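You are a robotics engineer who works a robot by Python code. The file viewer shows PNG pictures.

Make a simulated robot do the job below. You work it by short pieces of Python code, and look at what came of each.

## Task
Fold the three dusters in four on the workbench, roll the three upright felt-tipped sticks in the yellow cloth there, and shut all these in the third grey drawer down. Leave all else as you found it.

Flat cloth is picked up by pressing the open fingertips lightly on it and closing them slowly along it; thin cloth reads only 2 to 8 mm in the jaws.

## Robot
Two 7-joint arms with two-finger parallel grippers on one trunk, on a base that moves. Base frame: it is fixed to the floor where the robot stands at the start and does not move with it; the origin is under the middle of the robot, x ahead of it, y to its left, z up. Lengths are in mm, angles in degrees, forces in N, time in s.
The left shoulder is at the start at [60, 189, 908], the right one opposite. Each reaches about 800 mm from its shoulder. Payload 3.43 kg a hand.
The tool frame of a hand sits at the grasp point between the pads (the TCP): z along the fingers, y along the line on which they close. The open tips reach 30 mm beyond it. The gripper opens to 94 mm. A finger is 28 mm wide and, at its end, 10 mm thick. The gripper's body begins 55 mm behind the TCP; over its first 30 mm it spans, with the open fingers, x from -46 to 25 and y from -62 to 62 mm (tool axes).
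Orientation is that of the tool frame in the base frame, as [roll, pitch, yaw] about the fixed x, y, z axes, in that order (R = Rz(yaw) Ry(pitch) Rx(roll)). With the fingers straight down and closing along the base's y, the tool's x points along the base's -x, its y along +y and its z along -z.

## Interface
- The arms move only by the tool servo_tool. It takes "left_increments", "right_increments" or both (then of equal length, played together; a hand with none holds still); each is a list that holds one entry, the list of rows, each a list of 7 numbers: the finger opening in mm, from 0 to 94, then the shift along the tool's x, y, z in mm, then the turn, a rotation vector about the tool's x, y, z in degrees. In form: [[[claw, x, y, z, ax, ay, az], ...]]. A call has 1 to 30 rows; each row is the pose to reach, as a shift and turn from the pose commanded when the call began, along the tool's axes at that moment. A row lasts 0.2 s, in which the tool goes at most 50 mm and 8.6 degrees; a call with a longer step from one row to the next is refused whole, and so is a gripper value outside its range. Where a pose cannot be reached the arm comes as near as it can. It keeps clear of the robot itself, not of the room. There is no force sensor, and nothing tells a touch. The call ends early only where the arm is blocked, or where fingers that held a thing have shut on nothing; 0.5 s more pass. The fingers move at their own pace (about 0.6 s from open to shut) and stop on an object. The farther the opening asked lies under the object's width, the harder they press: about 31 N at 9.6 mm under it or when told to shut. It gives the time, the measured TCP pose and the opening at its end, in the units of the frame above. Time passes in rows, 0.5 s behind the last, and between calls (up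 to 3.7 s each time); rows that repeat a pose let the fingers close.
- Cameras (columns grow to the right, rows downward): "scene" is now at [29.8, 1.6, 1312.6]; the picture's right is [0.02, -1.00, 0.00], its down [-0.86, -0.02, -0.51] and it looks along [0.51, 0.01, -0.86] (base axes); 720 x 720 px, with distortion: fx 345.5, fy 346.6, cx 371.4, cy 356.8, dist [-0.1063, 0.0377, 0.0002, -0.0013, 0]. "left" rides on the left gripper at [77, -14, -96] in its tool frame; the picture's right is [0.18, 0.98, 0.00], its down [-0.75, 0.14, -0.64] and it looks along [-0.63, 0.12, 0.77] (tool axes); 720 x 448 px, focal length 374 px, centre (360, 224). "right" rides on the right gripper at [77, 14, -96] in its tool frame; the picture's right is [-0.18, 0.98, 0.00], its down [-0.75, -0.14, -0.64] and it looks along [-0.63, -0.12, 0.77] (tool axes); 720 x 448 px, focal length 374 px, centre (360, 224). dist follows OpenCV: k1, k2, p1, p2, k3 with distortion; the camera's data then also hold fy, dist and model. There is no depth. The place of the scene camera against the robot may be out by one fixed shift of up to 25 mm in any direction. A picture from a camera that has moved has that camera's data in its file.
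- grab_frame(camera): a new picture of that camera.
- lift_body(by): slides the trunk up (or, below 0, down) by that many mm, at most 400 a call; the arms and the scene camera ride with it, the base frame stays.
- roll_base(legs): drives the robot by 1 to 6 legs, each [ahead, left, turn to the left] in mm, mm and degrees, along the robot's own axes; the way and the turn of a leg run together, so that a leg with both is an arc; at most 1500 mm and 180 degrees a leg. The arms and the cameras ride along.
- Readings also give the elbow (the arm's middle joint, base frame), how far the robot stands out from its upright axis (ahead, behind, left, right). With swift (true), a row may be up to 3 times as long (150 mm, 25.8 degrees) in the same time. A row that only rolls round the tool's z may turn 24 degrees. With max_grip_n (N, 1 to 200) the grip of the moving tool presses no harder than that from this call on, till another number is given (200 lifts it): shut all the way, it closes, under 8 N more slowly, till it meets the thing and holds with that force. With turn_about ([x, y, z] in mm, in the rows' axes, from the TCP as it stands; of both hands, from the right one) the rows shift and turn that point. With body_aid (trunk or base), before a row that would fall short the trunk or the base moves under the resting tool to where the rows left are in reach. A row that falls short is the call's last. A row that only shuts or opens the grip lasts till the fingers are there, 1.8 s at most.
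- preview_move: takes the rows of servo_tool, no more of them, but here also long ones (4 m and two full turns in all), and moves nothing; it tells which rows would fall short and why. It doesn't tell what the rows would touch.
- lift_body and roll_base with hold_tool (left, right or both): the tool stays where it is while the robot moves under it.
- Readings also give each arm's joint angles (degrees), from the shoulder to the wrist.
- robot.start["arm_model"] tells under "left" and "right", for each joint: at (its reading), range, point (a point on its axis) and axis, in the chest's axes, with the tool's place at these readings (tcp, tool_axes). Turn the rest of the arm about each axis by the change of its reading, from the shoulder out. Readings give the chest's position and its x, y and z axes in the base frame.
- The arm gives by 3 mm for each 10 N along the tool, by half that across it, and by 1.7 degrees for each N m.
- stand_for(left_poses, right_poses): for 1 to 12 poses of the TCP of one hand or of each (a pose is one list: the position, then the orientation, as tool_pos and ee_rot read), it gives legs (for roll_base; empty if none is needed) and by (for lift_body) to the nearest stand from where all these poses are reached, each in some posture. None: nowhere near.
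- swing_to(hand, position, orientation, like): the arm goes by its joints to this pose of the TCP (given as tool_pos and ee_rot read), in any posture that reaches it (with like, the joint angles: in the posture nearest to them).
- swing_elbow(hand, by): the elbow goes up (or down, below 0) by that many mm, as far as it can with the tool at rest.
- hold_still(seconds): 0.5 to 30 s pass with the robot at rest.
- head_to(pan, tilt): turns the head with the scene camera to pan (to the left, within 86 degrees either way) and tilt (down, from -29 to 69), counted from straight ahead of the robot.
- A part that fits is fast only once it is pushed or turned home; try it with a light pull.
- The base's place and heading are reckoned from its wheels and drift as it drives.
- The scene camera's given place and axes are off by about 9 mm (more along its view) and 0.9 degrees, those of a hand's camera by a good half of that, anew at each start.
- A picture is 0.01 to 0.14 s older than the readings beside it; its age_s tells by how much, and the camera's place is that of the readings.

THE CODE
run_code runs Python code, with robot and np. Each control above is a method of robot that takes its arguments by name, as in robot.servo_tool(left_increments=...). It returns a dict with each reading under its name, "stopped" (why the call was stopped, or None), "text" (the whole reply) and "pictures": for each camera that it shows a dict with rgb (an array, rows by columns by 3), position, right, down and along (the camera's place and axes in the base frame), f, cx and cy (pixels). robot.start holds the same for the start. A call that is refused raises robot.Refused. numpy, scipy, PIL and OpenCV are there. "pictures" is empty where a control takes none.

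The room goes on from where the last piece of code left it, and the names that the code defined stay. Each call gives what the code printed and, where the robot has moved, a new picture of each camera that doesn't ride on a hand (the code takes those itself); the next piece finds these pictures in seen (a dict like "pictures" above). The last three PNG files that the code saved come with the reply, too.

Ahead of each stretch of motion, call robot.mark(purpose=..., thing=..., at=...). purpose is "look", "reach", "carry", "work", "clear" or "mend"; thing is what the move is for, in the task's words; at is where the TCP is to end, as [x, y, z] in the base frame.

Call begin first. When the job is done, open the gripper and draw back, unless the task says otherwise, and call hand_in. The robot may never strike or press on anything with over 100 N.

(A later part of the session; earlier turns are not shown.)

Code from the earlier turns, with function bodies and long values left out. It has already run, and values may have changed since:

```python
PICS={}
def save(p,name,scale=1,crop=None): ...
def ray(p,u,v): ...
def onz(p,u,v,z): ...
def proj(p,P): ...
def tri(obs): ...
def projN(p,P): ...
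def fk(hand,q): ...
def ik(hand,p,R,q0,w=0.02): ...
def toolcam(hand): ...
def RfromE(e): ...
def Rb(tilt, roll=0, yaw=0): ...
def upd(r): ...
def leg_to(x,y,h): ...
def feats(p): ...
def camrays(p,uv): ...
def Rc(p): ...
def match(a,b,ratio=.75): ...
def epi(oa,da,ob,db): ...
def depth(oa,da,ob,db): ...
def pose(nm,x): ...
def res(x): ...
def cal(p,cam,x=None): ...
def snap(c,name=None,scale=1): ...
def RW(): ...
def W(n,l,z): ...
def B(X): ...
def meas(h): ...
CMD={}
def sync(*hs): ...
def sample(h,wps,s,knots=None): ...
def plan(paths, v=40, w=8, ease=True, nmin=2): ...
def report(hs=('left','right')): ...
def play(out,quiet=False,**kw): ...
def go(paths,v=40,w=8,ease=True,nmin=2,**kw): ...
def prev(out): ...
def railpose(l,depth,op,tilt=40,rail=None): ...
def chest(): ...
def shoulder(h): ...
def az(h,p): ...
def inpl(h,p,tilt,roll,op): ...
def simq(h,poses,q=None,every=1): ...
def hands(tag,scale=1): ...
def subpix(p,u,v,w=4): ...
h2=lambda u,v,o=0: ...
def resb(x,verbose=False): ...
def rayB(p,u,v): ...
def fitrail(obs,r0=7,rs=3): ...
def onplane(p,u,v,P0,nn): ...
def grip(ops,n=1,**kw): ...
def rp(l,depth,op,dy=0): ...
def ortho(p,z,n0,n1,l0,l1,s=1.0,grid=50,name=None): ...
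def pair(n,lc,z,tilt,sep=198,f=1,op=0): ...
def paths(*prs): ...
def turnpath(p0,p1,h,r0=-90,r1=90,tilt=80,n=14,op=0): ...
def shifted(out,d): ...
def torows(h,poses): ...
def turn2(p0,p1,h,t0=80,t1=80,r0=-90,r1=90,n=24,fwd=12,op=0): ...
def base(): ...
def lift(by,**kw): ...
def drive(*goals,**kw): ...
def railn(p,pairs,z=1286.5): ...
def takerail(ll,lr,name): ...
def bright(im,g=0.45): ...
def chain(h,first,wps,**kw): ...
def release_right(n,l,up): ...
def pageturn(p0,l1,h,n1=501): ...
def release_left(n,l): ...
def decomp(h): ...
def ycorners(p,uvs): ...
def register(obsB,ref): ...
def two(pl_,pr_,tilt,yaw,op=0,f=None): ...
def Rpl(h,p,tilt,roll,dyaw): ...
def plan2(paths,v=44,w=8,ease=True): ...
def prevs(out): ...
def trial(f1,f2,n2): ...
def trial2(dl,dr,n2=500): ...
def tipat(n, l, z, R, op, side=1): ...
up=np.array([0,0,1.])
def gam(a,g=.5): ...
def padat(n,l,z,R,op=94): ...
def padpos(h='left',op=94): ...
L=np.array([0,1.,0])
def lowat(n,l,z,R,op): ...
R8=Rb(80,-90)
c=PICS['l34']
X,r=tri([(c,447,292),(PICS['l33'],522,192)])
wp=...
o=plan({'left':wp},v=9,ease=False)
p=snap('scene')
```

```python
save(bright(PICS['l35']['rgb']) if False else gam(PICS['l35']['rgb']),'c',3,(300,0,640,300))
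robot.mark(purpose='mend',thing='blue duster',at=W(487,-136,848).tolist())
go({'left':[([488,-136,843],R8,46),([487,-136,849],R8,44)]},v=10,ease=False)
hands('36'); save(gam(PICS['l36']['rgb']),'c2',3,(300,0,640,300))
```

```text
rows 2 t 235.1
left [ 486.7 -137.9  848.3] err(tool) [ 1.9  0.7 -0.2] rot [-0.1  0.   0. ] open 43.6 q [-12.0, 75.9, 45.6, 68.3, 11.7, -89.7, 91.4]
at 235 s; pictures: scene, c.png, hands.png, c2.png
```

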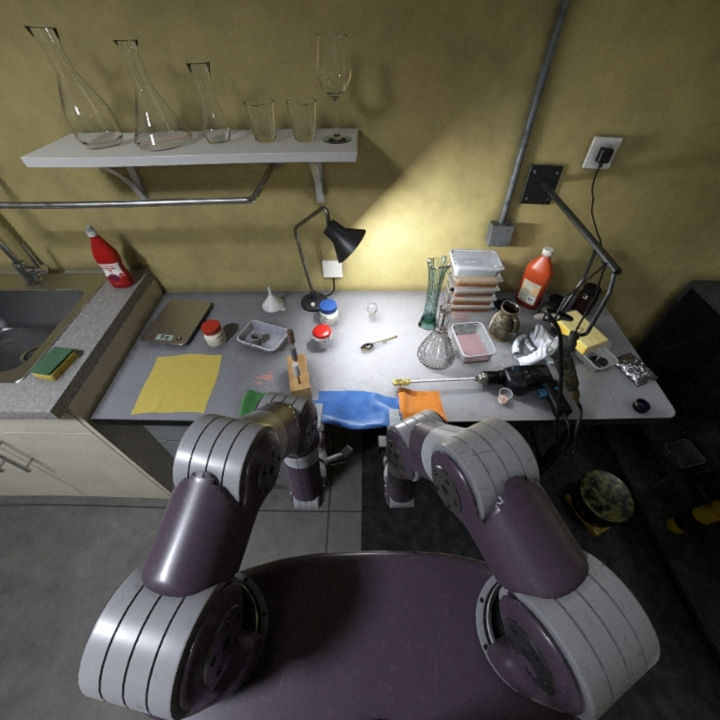

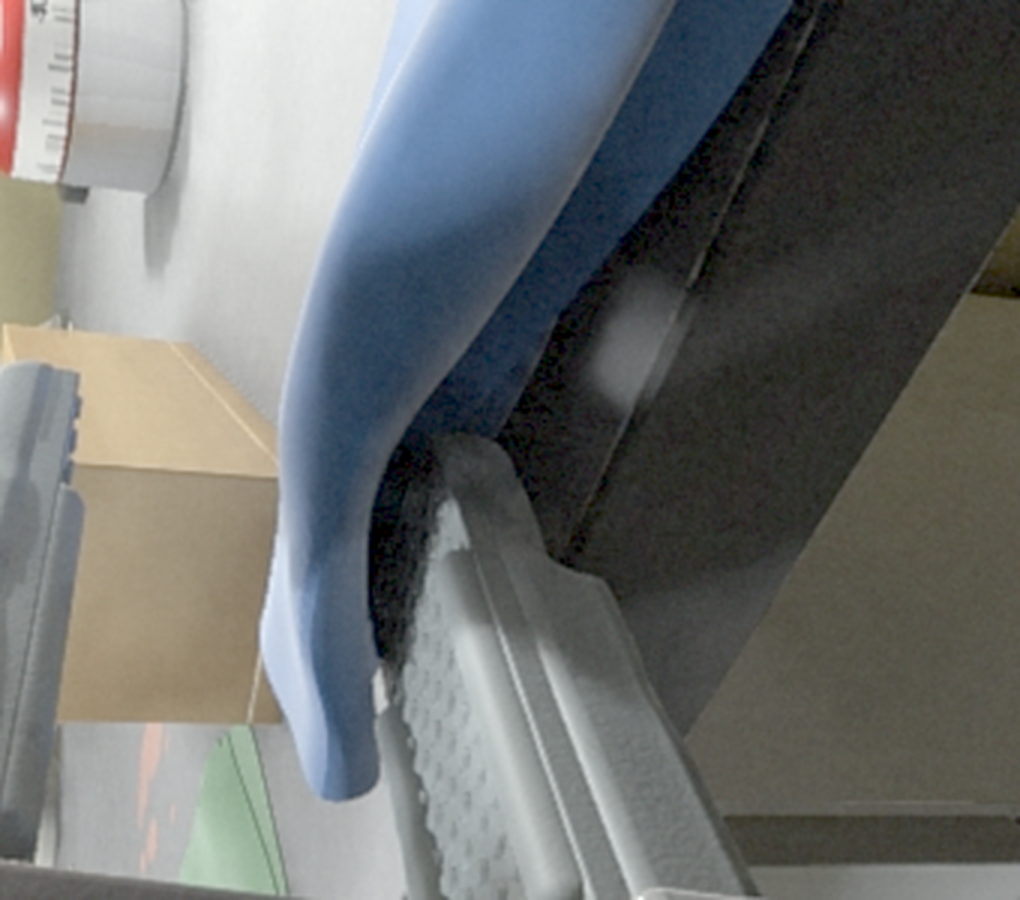

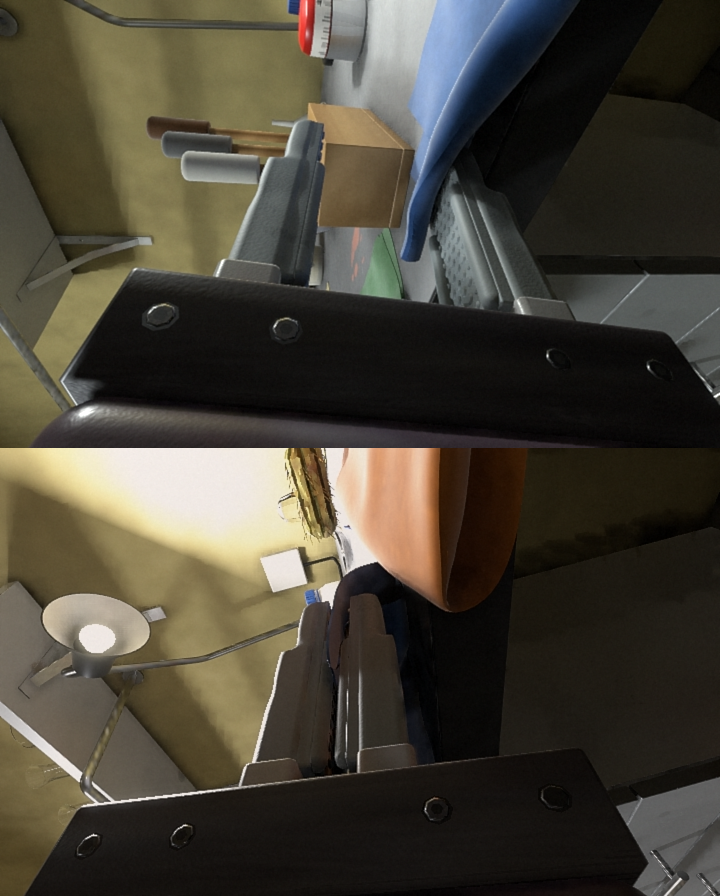

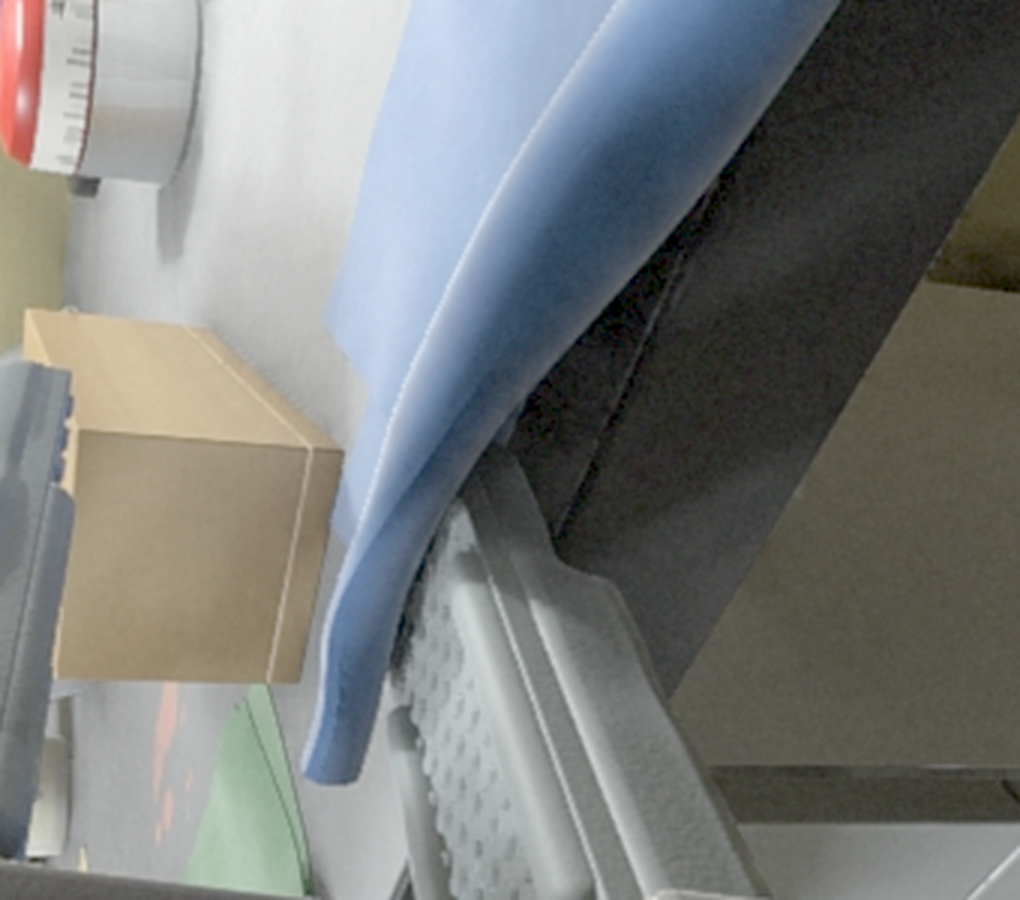

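```python
p=snap('scene'); PICS['s37']=p
ortho(p,804,430,660,-400,0,s=3,name='o2')
c=PICS['l36']
def n2(u,v): return (300+u/3,v/3)
for nm,uv in [('top corner',n2(325,320)),('bot corner',n2(331,520)),('junction',n2(368,385))]:
    print(nm,np.round(onplane(c,*uv,[0,0,802],up)))
for uv in [n2(330,780),n2(345,620),n2(440,480),n2(560,300),n2(700,100)]:
    print(np.round(uv),[np.round(onplane(c,*uv,[n,0,0],np.array([1.,0,0]))) for n in (490,500,510)])
X,r=tri([(c,*n2(330,780)),(PICS['l35'],*n2(340,795))]); print(B(X),r)
save(p,'c',8,(295,380,415,455))
```

```text
top corner [ 608. -123.  802.]
bot corner [575. -96. 802.]
junction [ 577. -124.  802.]
[410. 260.] [array([ 490., -109.,  829.]), array([500., -99., 823.]), array([510., -88., 818.])]
[415. 207.] [array([ 490., -136.,  835.]), array([ 500., -128.,  830.]), array([ 510., -121.,  825.])]
[447. 160.] [array([ 490., -156.,  829.]), array([ 500., -150.,  824.]), array([ 510., -144.,  818.])]
[487. 100.] [array([ 490., -176.,  824.]), array([ 500., -172.,  818.]), array([ 510., -169.,  812.])]
[533.  33.] [array([ 490., -195.,  819.]), array([ 500., -193.,  812.]), array([ 510., -191.,  805.])]
[705.4 113.8 705.1] [3.8 3.8]
at 235 s; pictures: o2.png, c.png
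```

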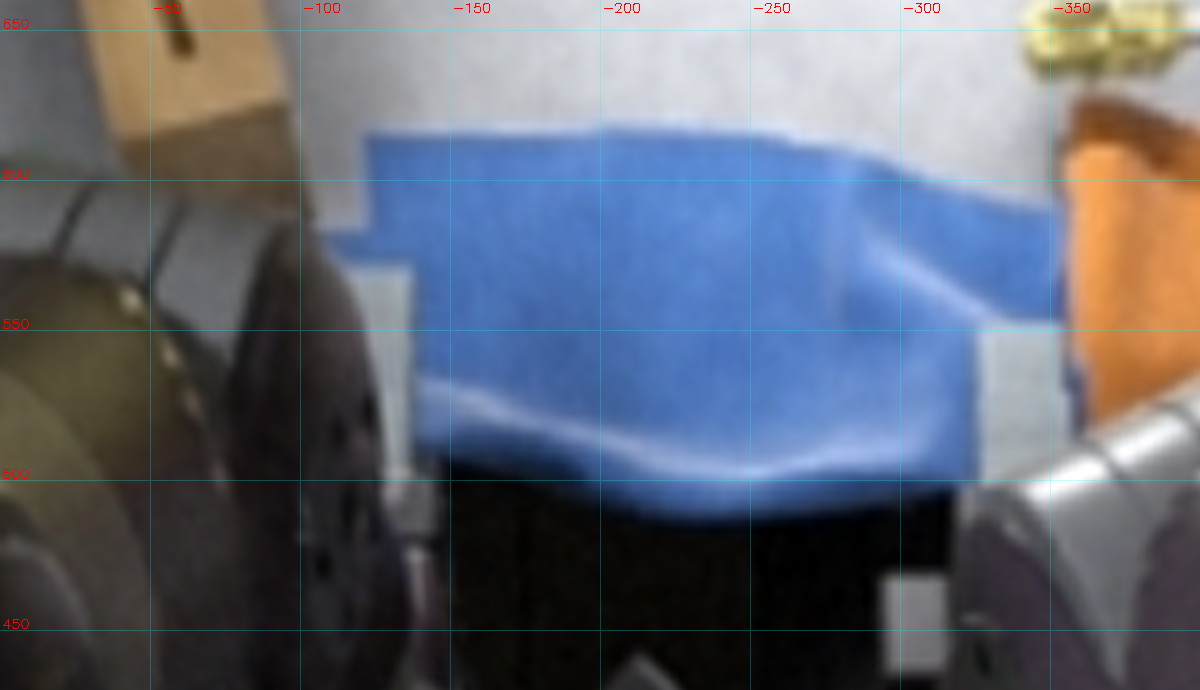

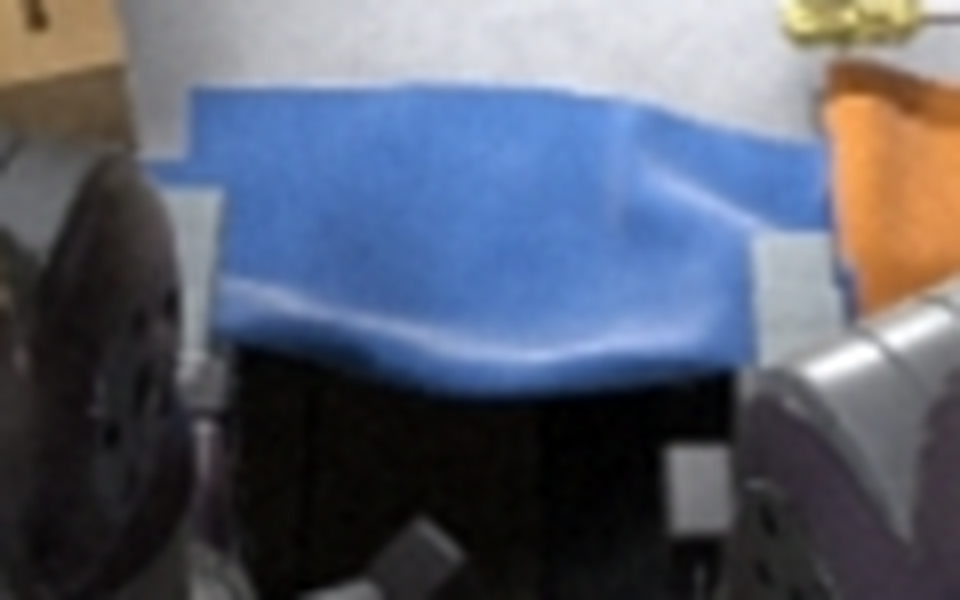

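```python
from scipy.spatial import cKDTree
def boxpts(lo,hi,st=6):
    g=[np.linspace(a,b,max(2,int(np.ceil((b-a)/st))+1)) for a,b in zip(lo,hi)]
    P=np.stack(np.meshgrid(*g,indexing='ij'),-1).reshape(-1,3)
    m=((P==np.array(lo))|(P==np.array(hi))).any(1); return P[m]
_GC={}
def gripper(h,op,fingers=True):
    k=(h,round(op),fingers)
    if k not in _GC:
        s=-1 if h=='left' else 1
        P=[boxpts([-46,-62,-85],[25,62,-55]),boxpts([-48,-48,-200],[48,48,-85],10),boxpts([60,s*14-25,-118],[97,s*14+25,-78]),boxpts([25,s*14-12,-130],[65,s*14+12,-95])]
        if fingers:
            for g in (1,-1):
                P+=[boxpts([-14,op/2,2],[14,op/2+10,30],4)*[1,g,1],boxpts([-14,op/2,-55],[14,op/2+16,2],4)*[1,g,1]]
        _GC[k]=np.vstack(P)
    return _GC[k]
def gpts(h,p,R,op,fingers=True): return np.array(p)+gripper(h,op,fingers)@R.T
# sticks by triangulation
def stick_obs():
    return {'white':[('l28',127,219),('l35',162,178),('l36',181,166)],'grey':[('l28',112,194),('l35',145,153),('l36',162,144)],'brown':[('l28',103,177),('l35',131,133),('l36',147,127)]}
RL=Rb(85,-90); pL=lowat(501,-128,797,RL,34); TL=cKDTree(gpts('left',pL,RL,34))
OB=np.vstack([boxpts([584,-88,806],[608,-63,938]),boxpts([628,-78,806],[652,-53,963]),boxpts([580,-106,806],[705,-50,860])]); TO=cKDTree(OB)
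def contact(R):
    C=np.array([[x,y,z] for x in(-13,13) for y,z in((-9,26),(9,26),(-5,29),(5,29))])@R.T
    lo=C[:,2].min(); return C[C[:,2]<lo+1.5].mean(0)*[1,1,0]+[0,0,lo], np.ptp(C[C[:,2]<lo+2.5][:,0])
res=[]
for yaw in (20,35,50,65):
  for tilt in (20,30,40):
    for roll in range(-165,1,15):
        R=Rb(tilt,roll,yaw); c0,sp=contact(R); d1=d2=1e3
        for q in [(606,-152),(581,-150),(556,-130)]:
            P=gpts('right',np.array([*q,804])-c0,R,0); d1=min(d1,TL.query(P)[0].min()); d2=min(d2,TO.query(P)[0].min())
        res.append((min(d1,d2+4),d1,d2,sp,yaw,tilt,roll,gpts('right',np.array([*q,804])-c0,R,0,False)[:,2].min()))
for r in sorted(res,reverse=True)[:25]: print(np.round(r))
```

```text
[  22.   24.   18.    2.   50.   40. -105.  828.]
[ 21.  27.  17.  26.  65.  40. -90. 832.]
[  20.   28.   16.    2.   50.   30. -105.  845.]
[ 20.  27.  16.  26.  65.  30. -90. 848.]
[  19.   19.   16.    3.   35.   30. -120.  844.]
[  19.   23.   15.    1.   50.   40. -120.  826.]
[  18.   34.   14.    1.   65.   40. -105.  828.]
[ 17.  17.  15.   4.  65.  30. -60. 849.]
[ 17.  22.  13.   4.  65.  30. -45. 852.]
[  17.   29.   13.    1.   50.   30. -120.  844.]
[  17.   21.   13.    2.   35.   30. -135.  845.]
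[ 17.  24.  13.   5.  65.  30. -30. 852.]
[ 17.  17.  17.   4.  65.  40. -45. 832.]
[  16.   36.   12.    1.   65.   30. -105.  845.]
[ 16.  29.  12.  26.  65.  20. -90. 863.]
[  16.   18.   12.   10.   65.   40. -165.  838.]
[  16.   16.   13.    1.   20.   30. -165.  853.]
[ 16.  20.  12.   5.  65.  40. -30. 828.]
[  16.   34.   12.   26.   50.   20. -105.  861.]
[ 15.  15.  18.  23.  50.  30. -90. 848.]
[ 15.  15.  18.   3.  65.  30. -75. 848.]
[ 15.  15.  17.   4.  65.  40. -60. 833.]
[ 15.  24.  11.  14.  65.  30. -15. 852.]
[ 15.  21.  11.  16.  65.  40.   0. 832.]
[  15.   15.   14.    2.   20.   30. -150.  848.]
at 235 s; pictures: none, as the robot has not moved
```

```python
RP=Rb(35,-105,50); c0,_=contact(RP); print(c0)
n0,l0,z0=CMD['right'][0]
orr=[(np.array([n0,l0,z0]),Rb(80,-92),20),(np.array([n0,l0,z0+1]),Rb(80,-96),22)]
orr=chain('right',orr,[([n0,l0-2,z0+10],Rb(78,-140),24),([n0,l0-31,z0+24],Rb(76,-152),26)],v=14,ease=False)
k=len(orr)
hov=np.array([606,-152,815])-c0
orr=chain('right',orr,[([530,-365,905],Rb(60,-135,12),20),([590,-250,885],Rb(42,-112,38),6),(hov,RP,0)],v=42)
ol=[tuple(CMD['left'])]*k
ol=chain('left',ol,[(lowat(501,-132,817,Rb(82,-90),38),Rb(82,-90),38),(pL,RL,34)],v=6,ease=False)
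ol+=[ol[-1]]*(len(orr)-len(ol))
print(len(orr),len(ol),prevs({'left':ol,'right':orr}))
print([round(cKDTree(gpts('left',*x)).query(gpts('right',*y))[0].min()) for x,y in zip(ol,orr)])
print([round(gpts('right',*y)[:,2][gpts('right',*y)[:,0]>460].min()) for y in orr])
```

```text
[ -3.4  12.6 -28.5]
21 21 every row is in reach
[56, 53, 47, 41, 36, 33, 31, 32, 44, 61, 64, 72, 94, 117, 128, 130, 128, 120, 95, 73, 63]
[812, 811, 810, 810, 811, 813, 815, 819, 825, 832, 840, 853, 865, 869, 867, 862, 856, 848, 834, 819, 811]
at 235 s; pictures: scene
```

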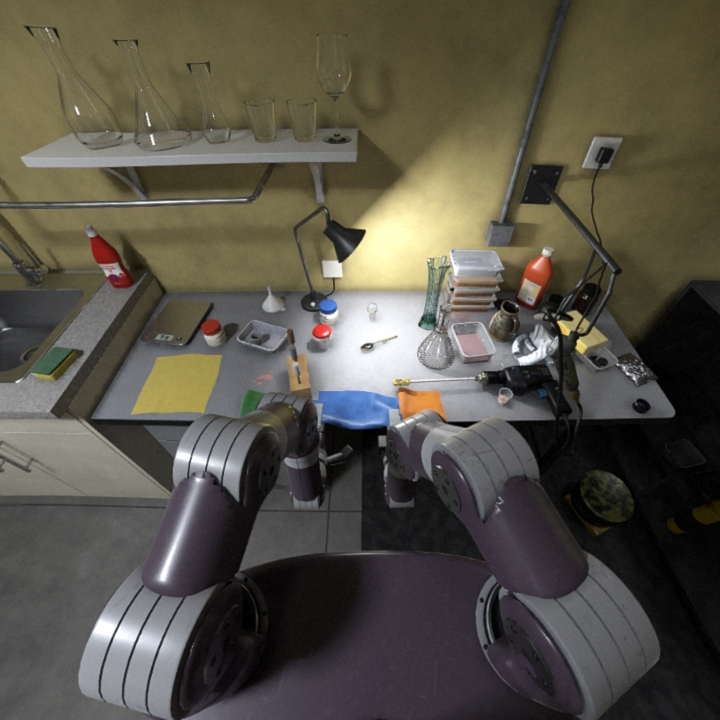

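```python
orr=[(np.array([n0,l0+3,z0+6]),Rb(80,-92),20),(np.array([n0,l0+5,z0+12]),Rb(80,-98),22)]
orr=chain('right',orr,[([n0,l0+2,z0+21],Rb(78,-140),24),([n0,l0-29,z0+32],Rb(76,-152),26)],v=14,ease=False)
k=len(orr)
orr=chain('right',orr,[([530,-360,908],Rb(60,-135,12),20),([590,-250,885],Rb(42,-112,38),6),(hov,RP,0)],v=42)
ol=[tuple(CMD['left'])]*k
ol=chain('left',ol,[(lowat(501,-132,817,Rb(82,-90),38),Rb(82,-90),38),(pL,RL,34)],v=6,ease=False)
ol+=[ol[-1]]*(len(orr)-len(ol))
print(prevs({'left':ol,'right':orr}))
robot.mark(purpose='mend',thing='blue duster: even out its layers',at=W(*hov).tolist())
play({'left':ol,'right':orr}); hands('37')
p=snap('scene'); PICS['s38']=p
ortho(p,804,430,660,-400,0,s=3,name='o2')
```

```text
every row is in reach
rows 21 t 240.4
left [ 472.4 -129.6  815.7] err(tool) [ 1.6  0.9 -0.1] rot [0.1 0.1 0. ] open 34.8 q [-10.8, 87.6, 44.0, 58.6, 10.5, -95.2, 91.2]
right [ 609.2 -166.4  842. ] err(tool) [0.4 2.2 0.4] rot [-0.4  0.1 -0.1] open 0.0 q [-22.1, 103.2, -13.8, 41.5, -136.6, -22.9, 10.9]
at 240 s; pictures: scene, hands.png, o2.png
```

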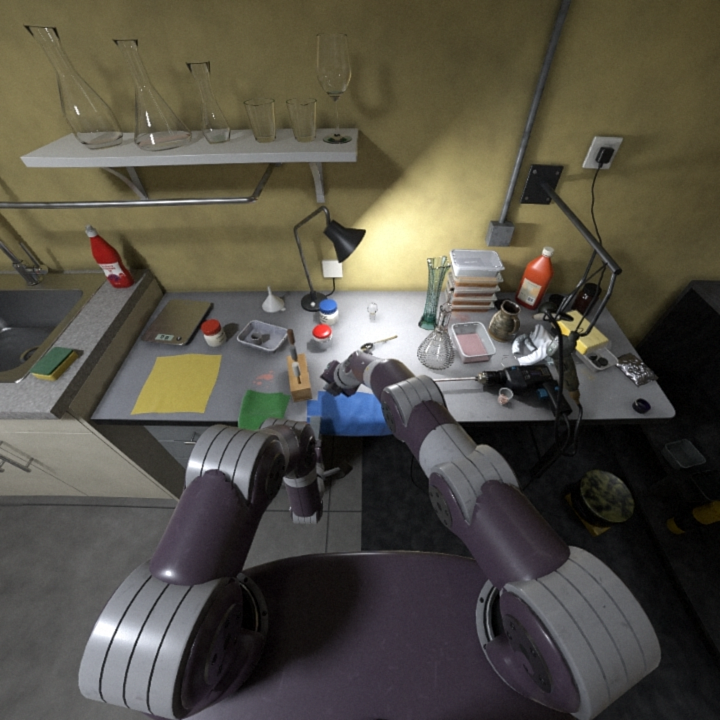

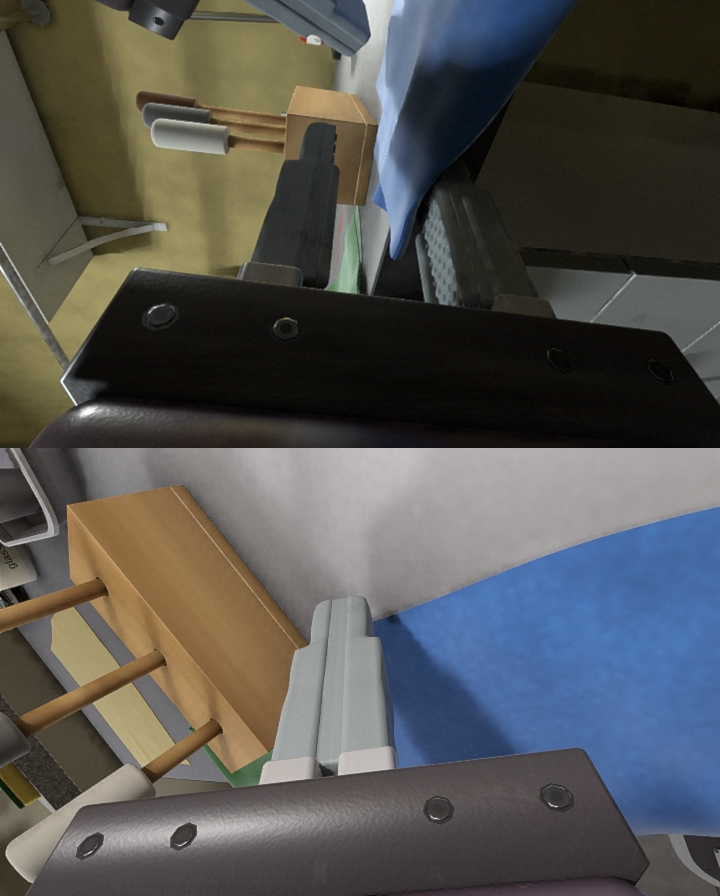

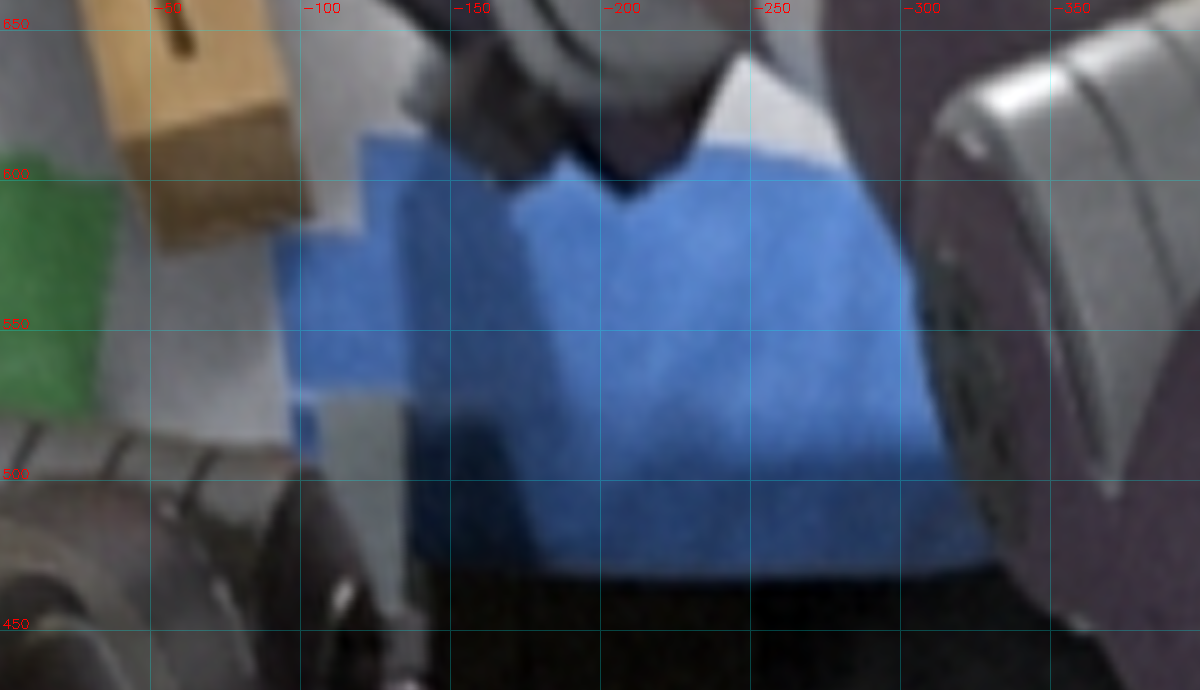

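```python
c=PICS['l37']; r_=PICS['r37']
p,R=meas('right')
for q in [[13,9,26],[-13,9,26],[13,-9,26],[-13,-9,26],[13,0,28],[-13,0,28]]:
    X=p+R@q; print(q,np.round(X,1),np.round(proj(c,W(*X))),np.round(proj(r_,W(*X))))
print([np.round(onplane(r_,*uv,[0,0,803],up)) for uv in [(375,173),(560,102),(718,58)]])
tg=np.array([606,-151,803.])-c0
robot.mark(purpose='mend',thing='blue duster: even out its layers',at=W(*tg).tolist())
go({'right':[(tg,RP,0)]},v=5,ease=False); hands('38')
```

```text
[13, 9, 26] [ 627.4 -168.1  817.6] [362. -10.] [362. 147.]
[-13, 9, 26] [ 604.6 -156.1  813.7] [368.  23.] [373. 202.]
[13, -9, 26] [ 633.  -154.1  827.5] [341.  12.] [315. 155.]
[-13, -9, 26] [ 610.2 -142.2  823.6] [346.  44.] [331. 208.]
[13, 0, 28] [ 630.9 -160.2  820.9] [354.   3.] [338. 148.]
[-13, 0, 28] [ 608.2 -148.3  817. ] [359.  36.] [352. 202.]
[array([ 613., -155.,  803.]), array([ 614., -230.,  803.]), array([ 610., -263.,  803.])]
rows 3 t 241.9
right [ 610.7 -164.9  831.6] err(tool) [ 1.7  0.5 -0.2] rot [-0.3 -0.4  0.2] open 0.0 q [-22.0, 111.2, -13.9, 26.8, -145.0, -28.9, 20.5]
at 242 s; pictures: scene, hands.png
```

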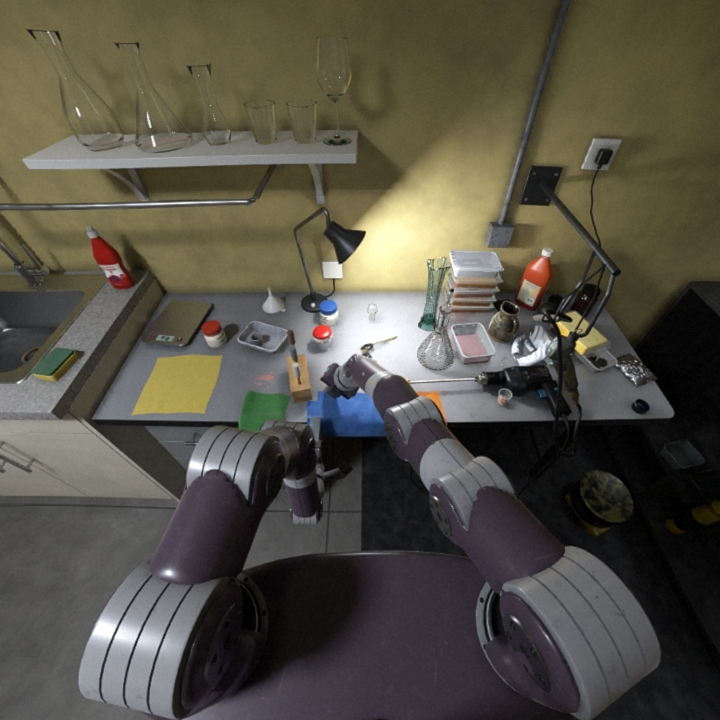

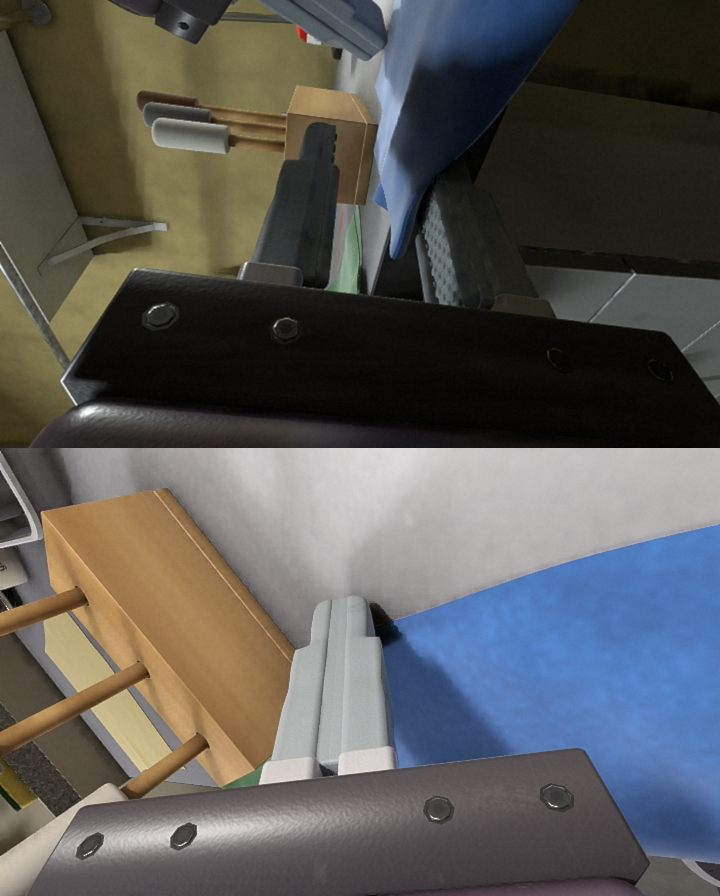

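```python
wp=[(np.array([604,-151,802.])-c0,RP,0),(np.array([580,-146,802.])-c0,RP,0)]
robot.mark(purpose='mend',thing='blue duster: even out its layers',at=W(*wp[-1][0]).tolist())
go({'right':wp},v=6,ease=False); hands('39')
p=snap('scene'); PICS['s39']=p
ortho(p,804,430,660,-400,0,s=3,name='o2')
```

```text
rows 5 t 243.2
right [ 584.9 -160.5  831.8] err(tool) [ 2.4  0.2 -1.4] rot [-0.1 -0.2  0.2] open 0.0 q [-23.6, 98.2, -9.2, 49.6, -120.3, -17.7, -5.0]
at 243 s; pictures: scene, hands.png, o2.png
```

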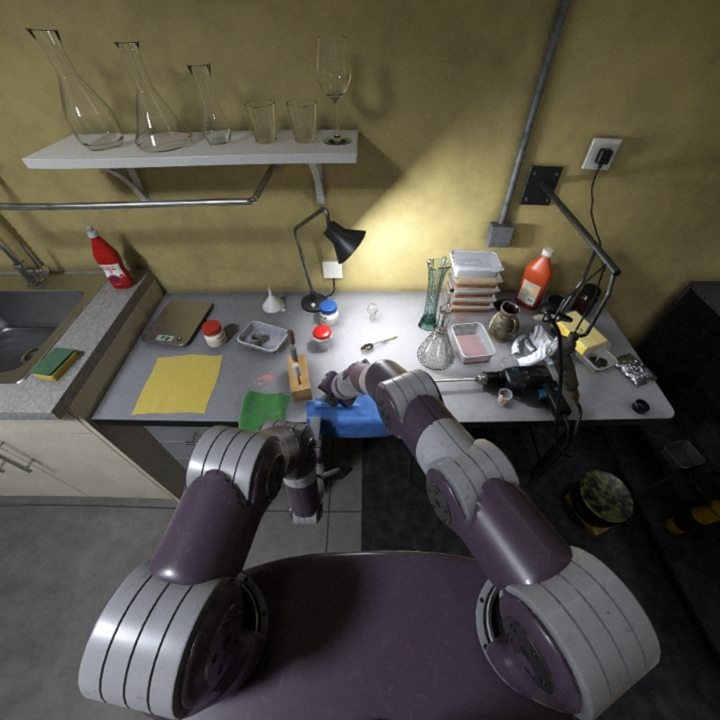

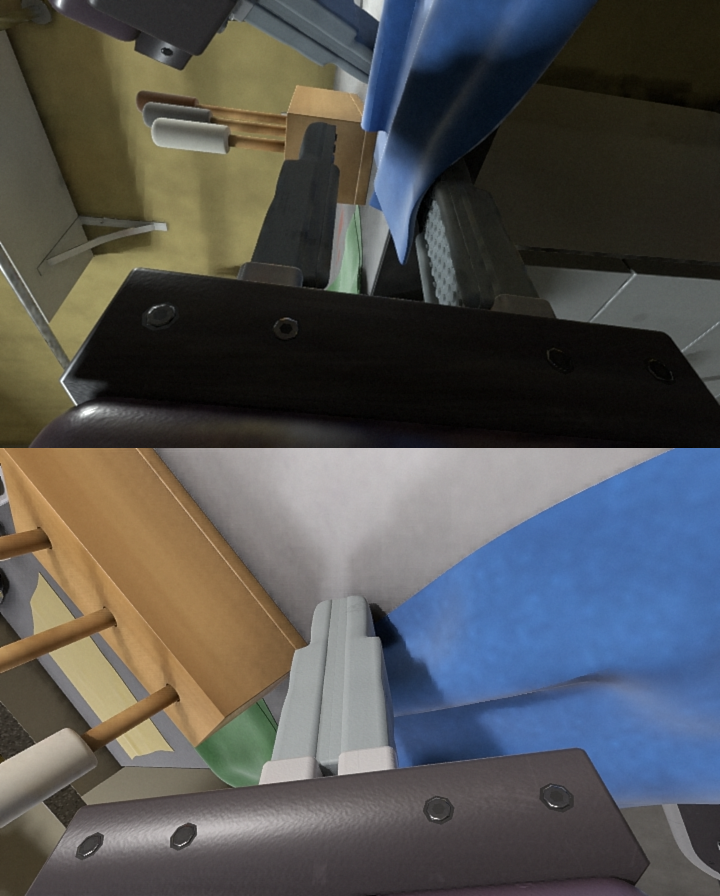

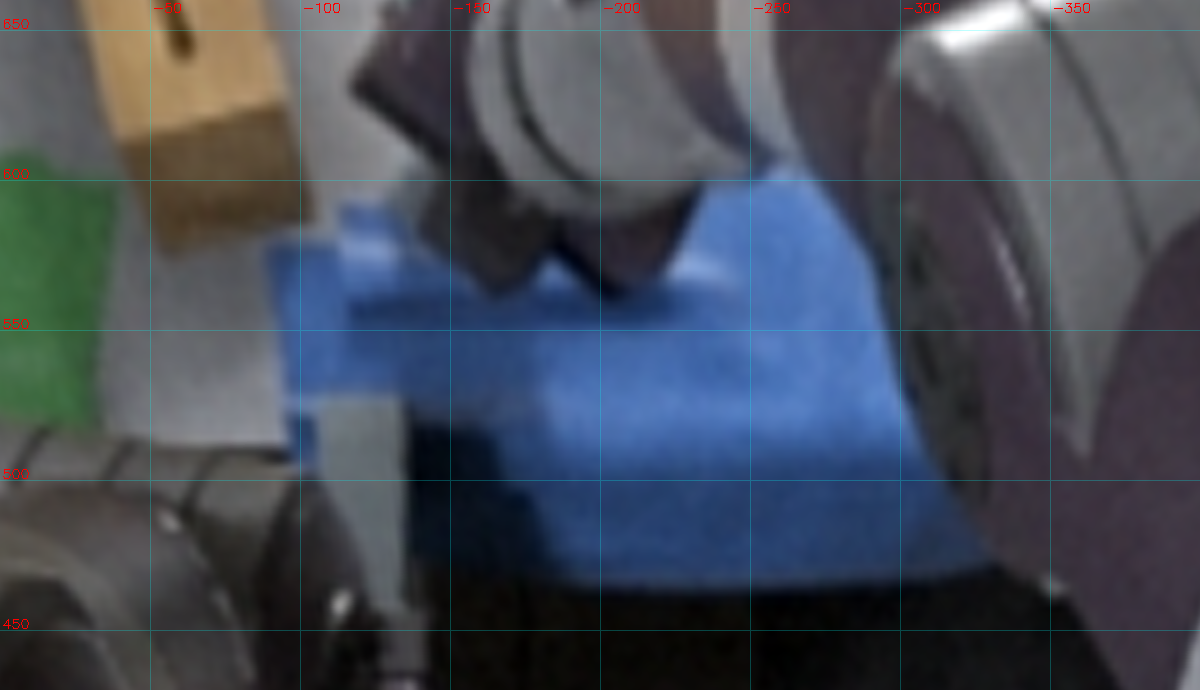

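```python
r_=PICS['r39']; c=PICS['l39']
for uv in [(397,268),(500,248),(590,228)]: print([np.round(onplane(r_,*uv,[0,0,z],up)) for z in (812,820)])
print([np.round(onplane(c,363,130,[0,l,0],L)) for l in (-112,-118,-124)])
TL=cKDTree(gpts('left',*meas('left'),35))
for q in [(542,-172),(530,-162),(519,-153),(519,-160),(515,-150)]:
    P=gpts('right',np.array([*q,807])-c0,RP,0); print(q,round(TL.query(P)[0].min()))
for RR in [Rb(35,-105,50),Rb(25,-105,60),Rb(30,-90,70),Rb(30,-75,75)]:
    cc,_=contact(RR); P=gripper('right',0)@RR.T-cc; F=P[P[:,2]<16]
    print(np.round(cc),np.round(F.min(0)),np.round(F.max(0)),round(TL.query(P+[517,-152,807])[0].min()))
```

```text
[array([ 552., -151.,  812.]), array([ 557., -160.,  820.])]
[array([ 555., -198.,  812.]), array([ 560., -203.,  820.])]
[array([ 558., -225.,  812.]), array([ 562., -227.,  820.])]
[array([ 563., -112.,  812.]), array([ 551., -118.,  814.]), array([ 539., -124.,  816.])]
(542, -172) 40
(530, -162) 25
(519, -153) 11
(519, -160) 15
(515, -150) 6
[ -3.  13. -28.] [-13. -21.  -4.] [30. 15. 16.] 9
[ -8.   7. -30.] [ -5. -15.  -3.] [30. 16. 16.] 10
[  3.   7. -28.] [-17. -15.  -3.] [19. 20. 16.] 1
[ 12.   2. -29.] [-27. -11.  -3.] [ 9. 26. 16.] 1
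at 243 s; pictures: none, as the robot has not moved
```

```python
RQ=Rb(35,-120,50); c1,_=contact(RQ); print(c1)
wp=[(np.array([581,-148,815.])-c0,RP,0),(np.array([556,-163,826.])-c1,RQ,0),(np.array([537,-174,816.])-c1,RQ,0),(np.array([535,-175,805.])-c1,RQ,0)]
o=plan({'right':wp},v=12,ease=False)['right']
o=chain('right',o,[(np.array([534,-174,804.5])-c1,RQ,0),(np.array([516,-158,804.5])-c1,RQ,0)],v=6,ease=False)
print(prevs({'right':o}),[round(TL.query(gpts('right',*y))[0].min()) for y in o])
robot.mark(purpose='mend',thing='blue duster: even out its layers',at=W(*o[-1][0]).tolist())
play({'right':o}); hands('40')
p=snap('scene'); PICS['s40']=p
ortho(p,804,430,660,-400,0,s=3,name='o2')
```

```text
[ -2.4   9.2 -30. ]
every row is in reach [47, 53, 56, 47, 38, 33, 32, 27, 23, 18, 12, 6]
rows 12 t 246.0
right [ 518.1 -169.5  833.7] err(tool) [ 0.   2.4 -0.5] rot [ 0.1 -0.  -0.1] open 0.0 q [-25.9, 75.9, 18.0, 61.0, -60.7, -16.0, -80.0]
at 247 s; pictures: scene, hands.png, o2.png
```

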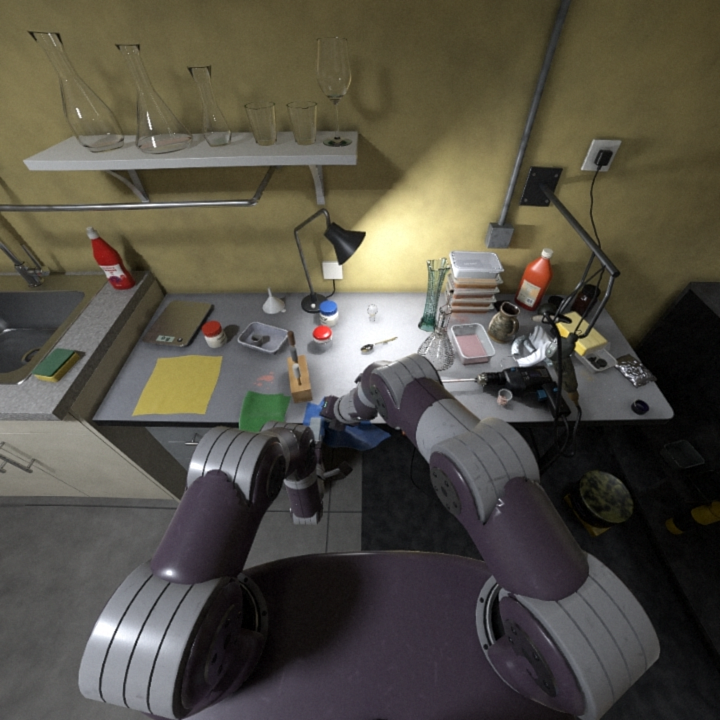

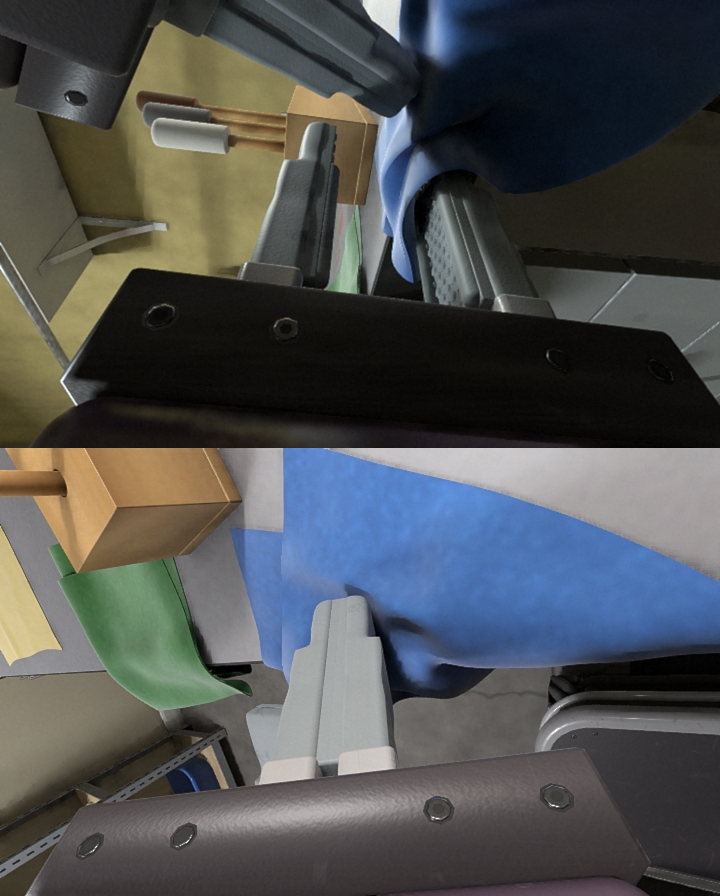

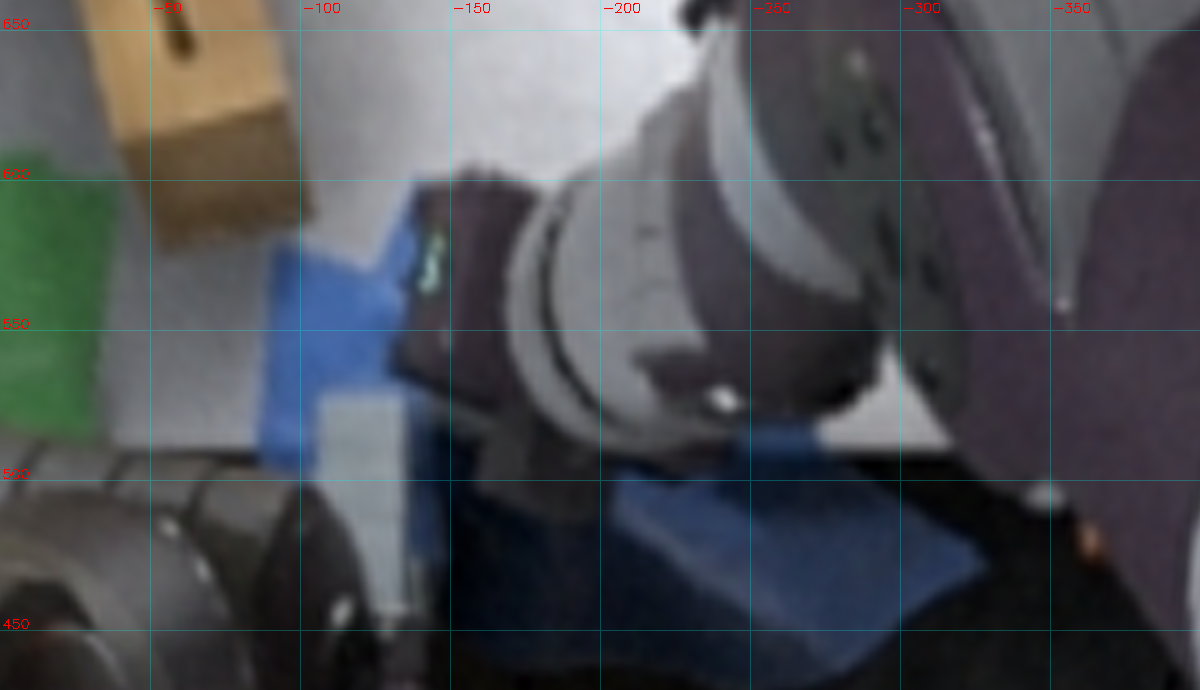

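```python
robot.mark(purpose='mend',thing='blue duster: secure it',at=W(*CMD['left'][0]).tolist())
grip({'left':0},n=2,max_grip_n=9)
p0=CMD['right'][0]
wp=[(p0+[2,-12,25],RQ,10),([500,-260,890],Rb(50,-110,35),40),([425,-370,850],Rb(74,-95,15),60),([410,-390,770],Rb(80,-90,15),60)]
o=plan({'right':wp},v=42); print(len(o['right']),prevs(o))
TL=cKDTree(gpts('left',*meas('left'),8)); print([round(TL.query(gpts('right',*y))[0].min()) for y in o['right']])
hands('41')
```

```text
rows 2 t 249.1
left [ 472.2 -129.9  816.2] err(tool) [ 1.9  0.4 -0.4] rot [-0.   0.1  0. ] open 6.0 q [-10.8, 89.2, 43.3, 57.3, 10.5, -94.7, 91.2]
13 every row is in reach
[16, 30, 52, 56, 61, 67, 76, 88, 101, 110, 119, 126, 130]
at 251 s; pictures: scene, hands.png
```

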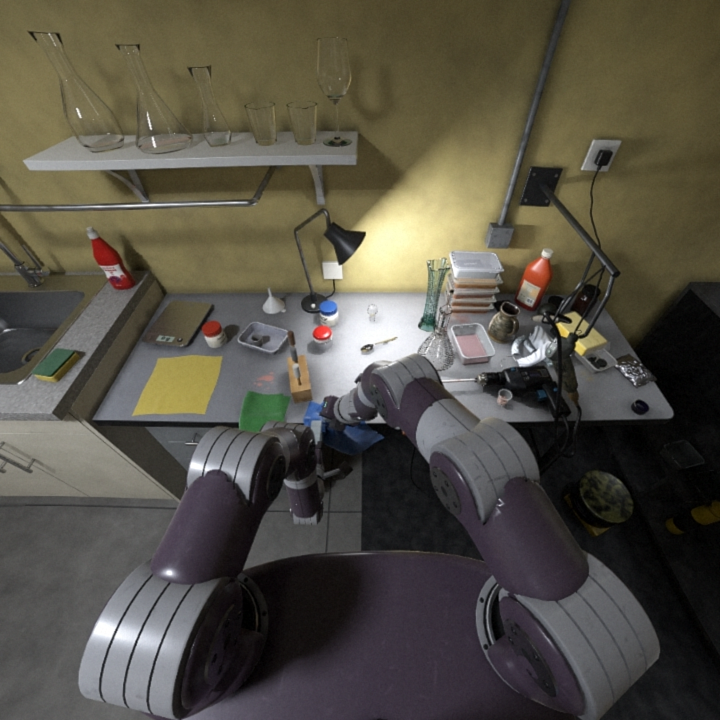

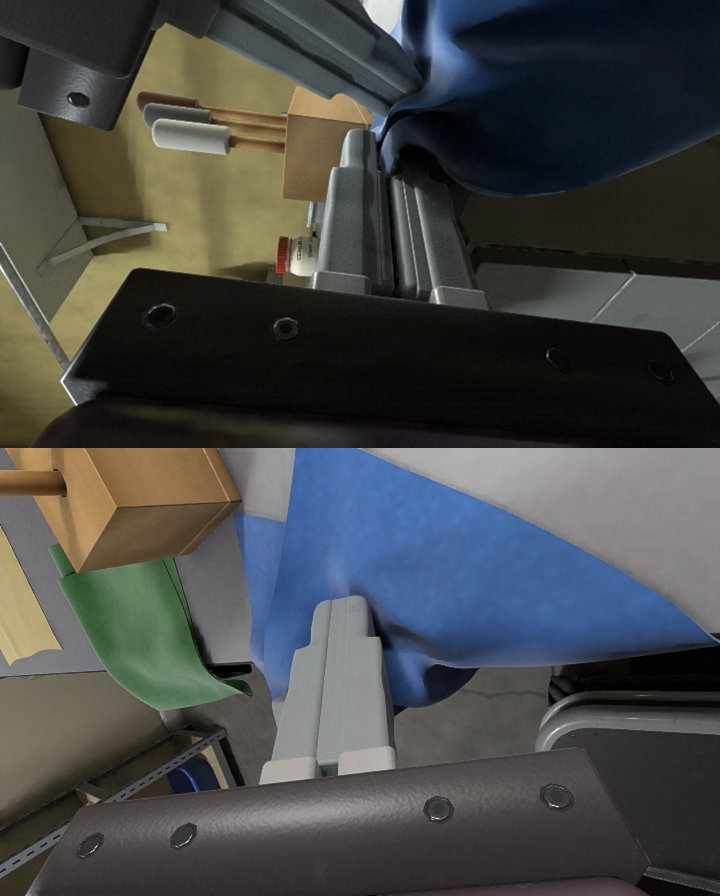

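```python
wl=[([480,-150,860],Rb(82,-75),0),([500,-200,990],Rb(72,-30),0),([560,-225,1125],Rb(65,0),0)]
ol=plan({'left':wl},v=42); print(len(ol['left']),prevs(ol))
```

```text
14 left hand would fall short: row 5, 6, 7, 8, 9, 10, 11, 12, 13, 14 (row 5: the arm would meet the other arm; short by 4.0 mm and 1.0 degrees; the last pose is in reach with the trunk moved by -100.0 mm; with body_aid the robot looks for a place from which the rows are in reach)
at 256 s; pictures: scene
```

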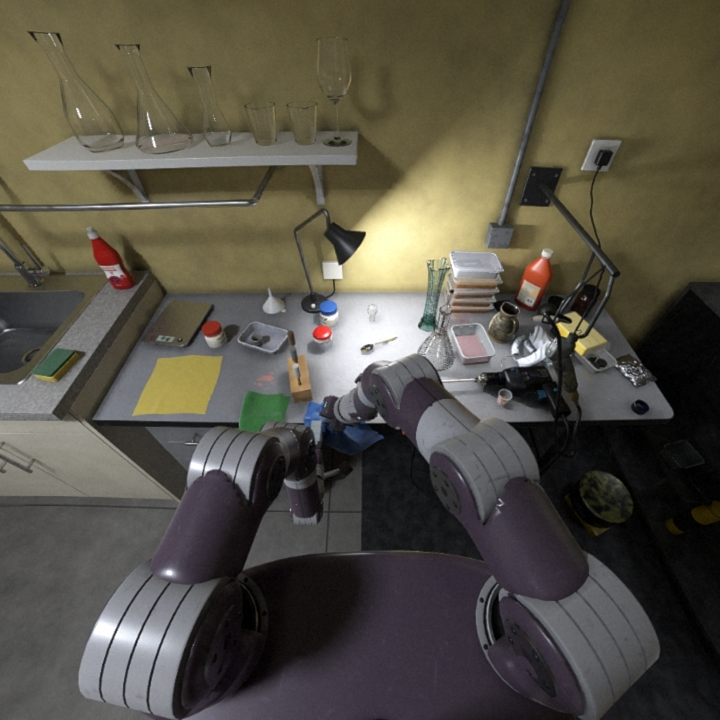

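```python
p0=CMD['right'][0]
wr=[(p0+[2,-12,25],RQ,10),([505,-270,905],Rb(48,-75,32),40),([450,-385,930],Rb(62,10,20),60),([400,-385,935],Rb(63,90,18),60),([370,-330,950],Rb(63,160,15),60)]
orr=plan({'right':wr},v=42,w=8.3)['right']
wl=[([478,-146,860],Rb(82,-75),0),([495,-190,990],Rb(72,-30),0),([560,-215,1125],Rb(65,0),0)]
ol=plan({'left':wl},v=32)['left']
ol=[tuple(CMD['left'])]*13+ol; ol+=[ol[-1]]*(len(orr)-len(ol))
print(len(orr),len(ol),prevs({'left':ol,'right':orr}))
_=simq('left',ol,every=6); _=simq('right',orr,every=5)
```

```text
40 40 every row is in reach
left 0 [ 473. -128.  817.] [-10  89  43  57  10 -94  91] 0.0
left 6 [ 473. -128.  817.] [-10  89  43  57  10 -94  91] 0.0
left 12 [ 473. -128.  817.] [-10  89  43  57  10 -94  91] 0.0
left 18 [ 485. -170.  924.] [-18  59  46  84  17 -86  55] 0.0
left 24 [ 525. -205. 1064.] [-22  33  34 103  23 -59   8] 0.0
left 30 [ 560. -215. 1125.] [-21  29  24 102  29 -43 -13] 0.0
left 36 [ 560. -215. 1125.] [-21  29  24 102  29 -43 -13] 0.0
left 39 [ 560. -215. 1125.] [-21  29  24 102  29 -43 -13] 0.0
right 0 [ 520. -175.  852.] [-25  73  17  64 -63 -16 -79] 0.0
right 5 [ 513. -237.  895.] [-19  56  33  75 -30 -31 -81] 0.0
right 10 [ 498. -295.  911.] [-14  51  40  85 -20 -47 -56] 0.0
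right 15 [ 474. -358.  924.] [ -4  49  44  92 -22 -63 -23] 0.0
right 20 [ 447. -385.  930.] [ -3  48  48  97 -15 -75  11] 0.0
right 25 [ 421. -385.  933.] [ -4  48  49 102 -14 -81  50] 0.0
right 30 [ 398. -385.  936.] [ -6  48  51 105 -11 -86  91] 0.0
right 35 [ 379. -358.  943.] [-17  47  52 108   0 -90 135] 0.0
right 39 [ 370. -330.  950.] [-27  44  51 109  11 -88 166] 0.0
at 261 s; pictures: scene
```

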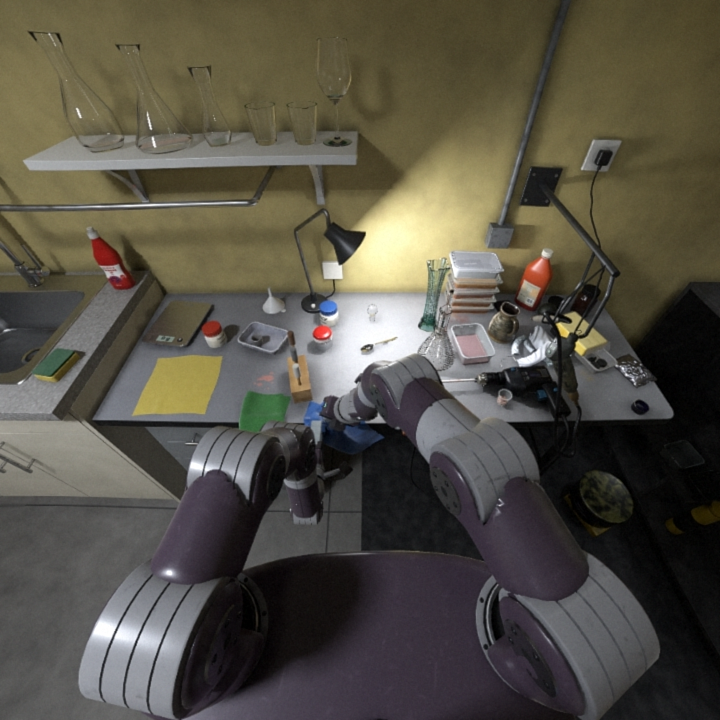

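```python
robot.mark(purpose='mend',thing='blue duster: get its hanging end',at=W(*orr[13][0]).tolist())
play({'right':orr[:14]}); hands('42')
p=snap('scene'); PICS['s41']=p; save(p,'c',6,(280,370,440,490))
```

```text
rows 14 t 265.3
right [ 485.  -336.1  917.8] err(tool) [ 2.3 -0.6  0.8] rot [ 0.  -0.1  0.1] open 47.2 q [-7.4, 47.3, 46.3, 86.6, -22.4, -56.6, -35.8]
at 268 s; pictures: scene, hands.png, c.png
```

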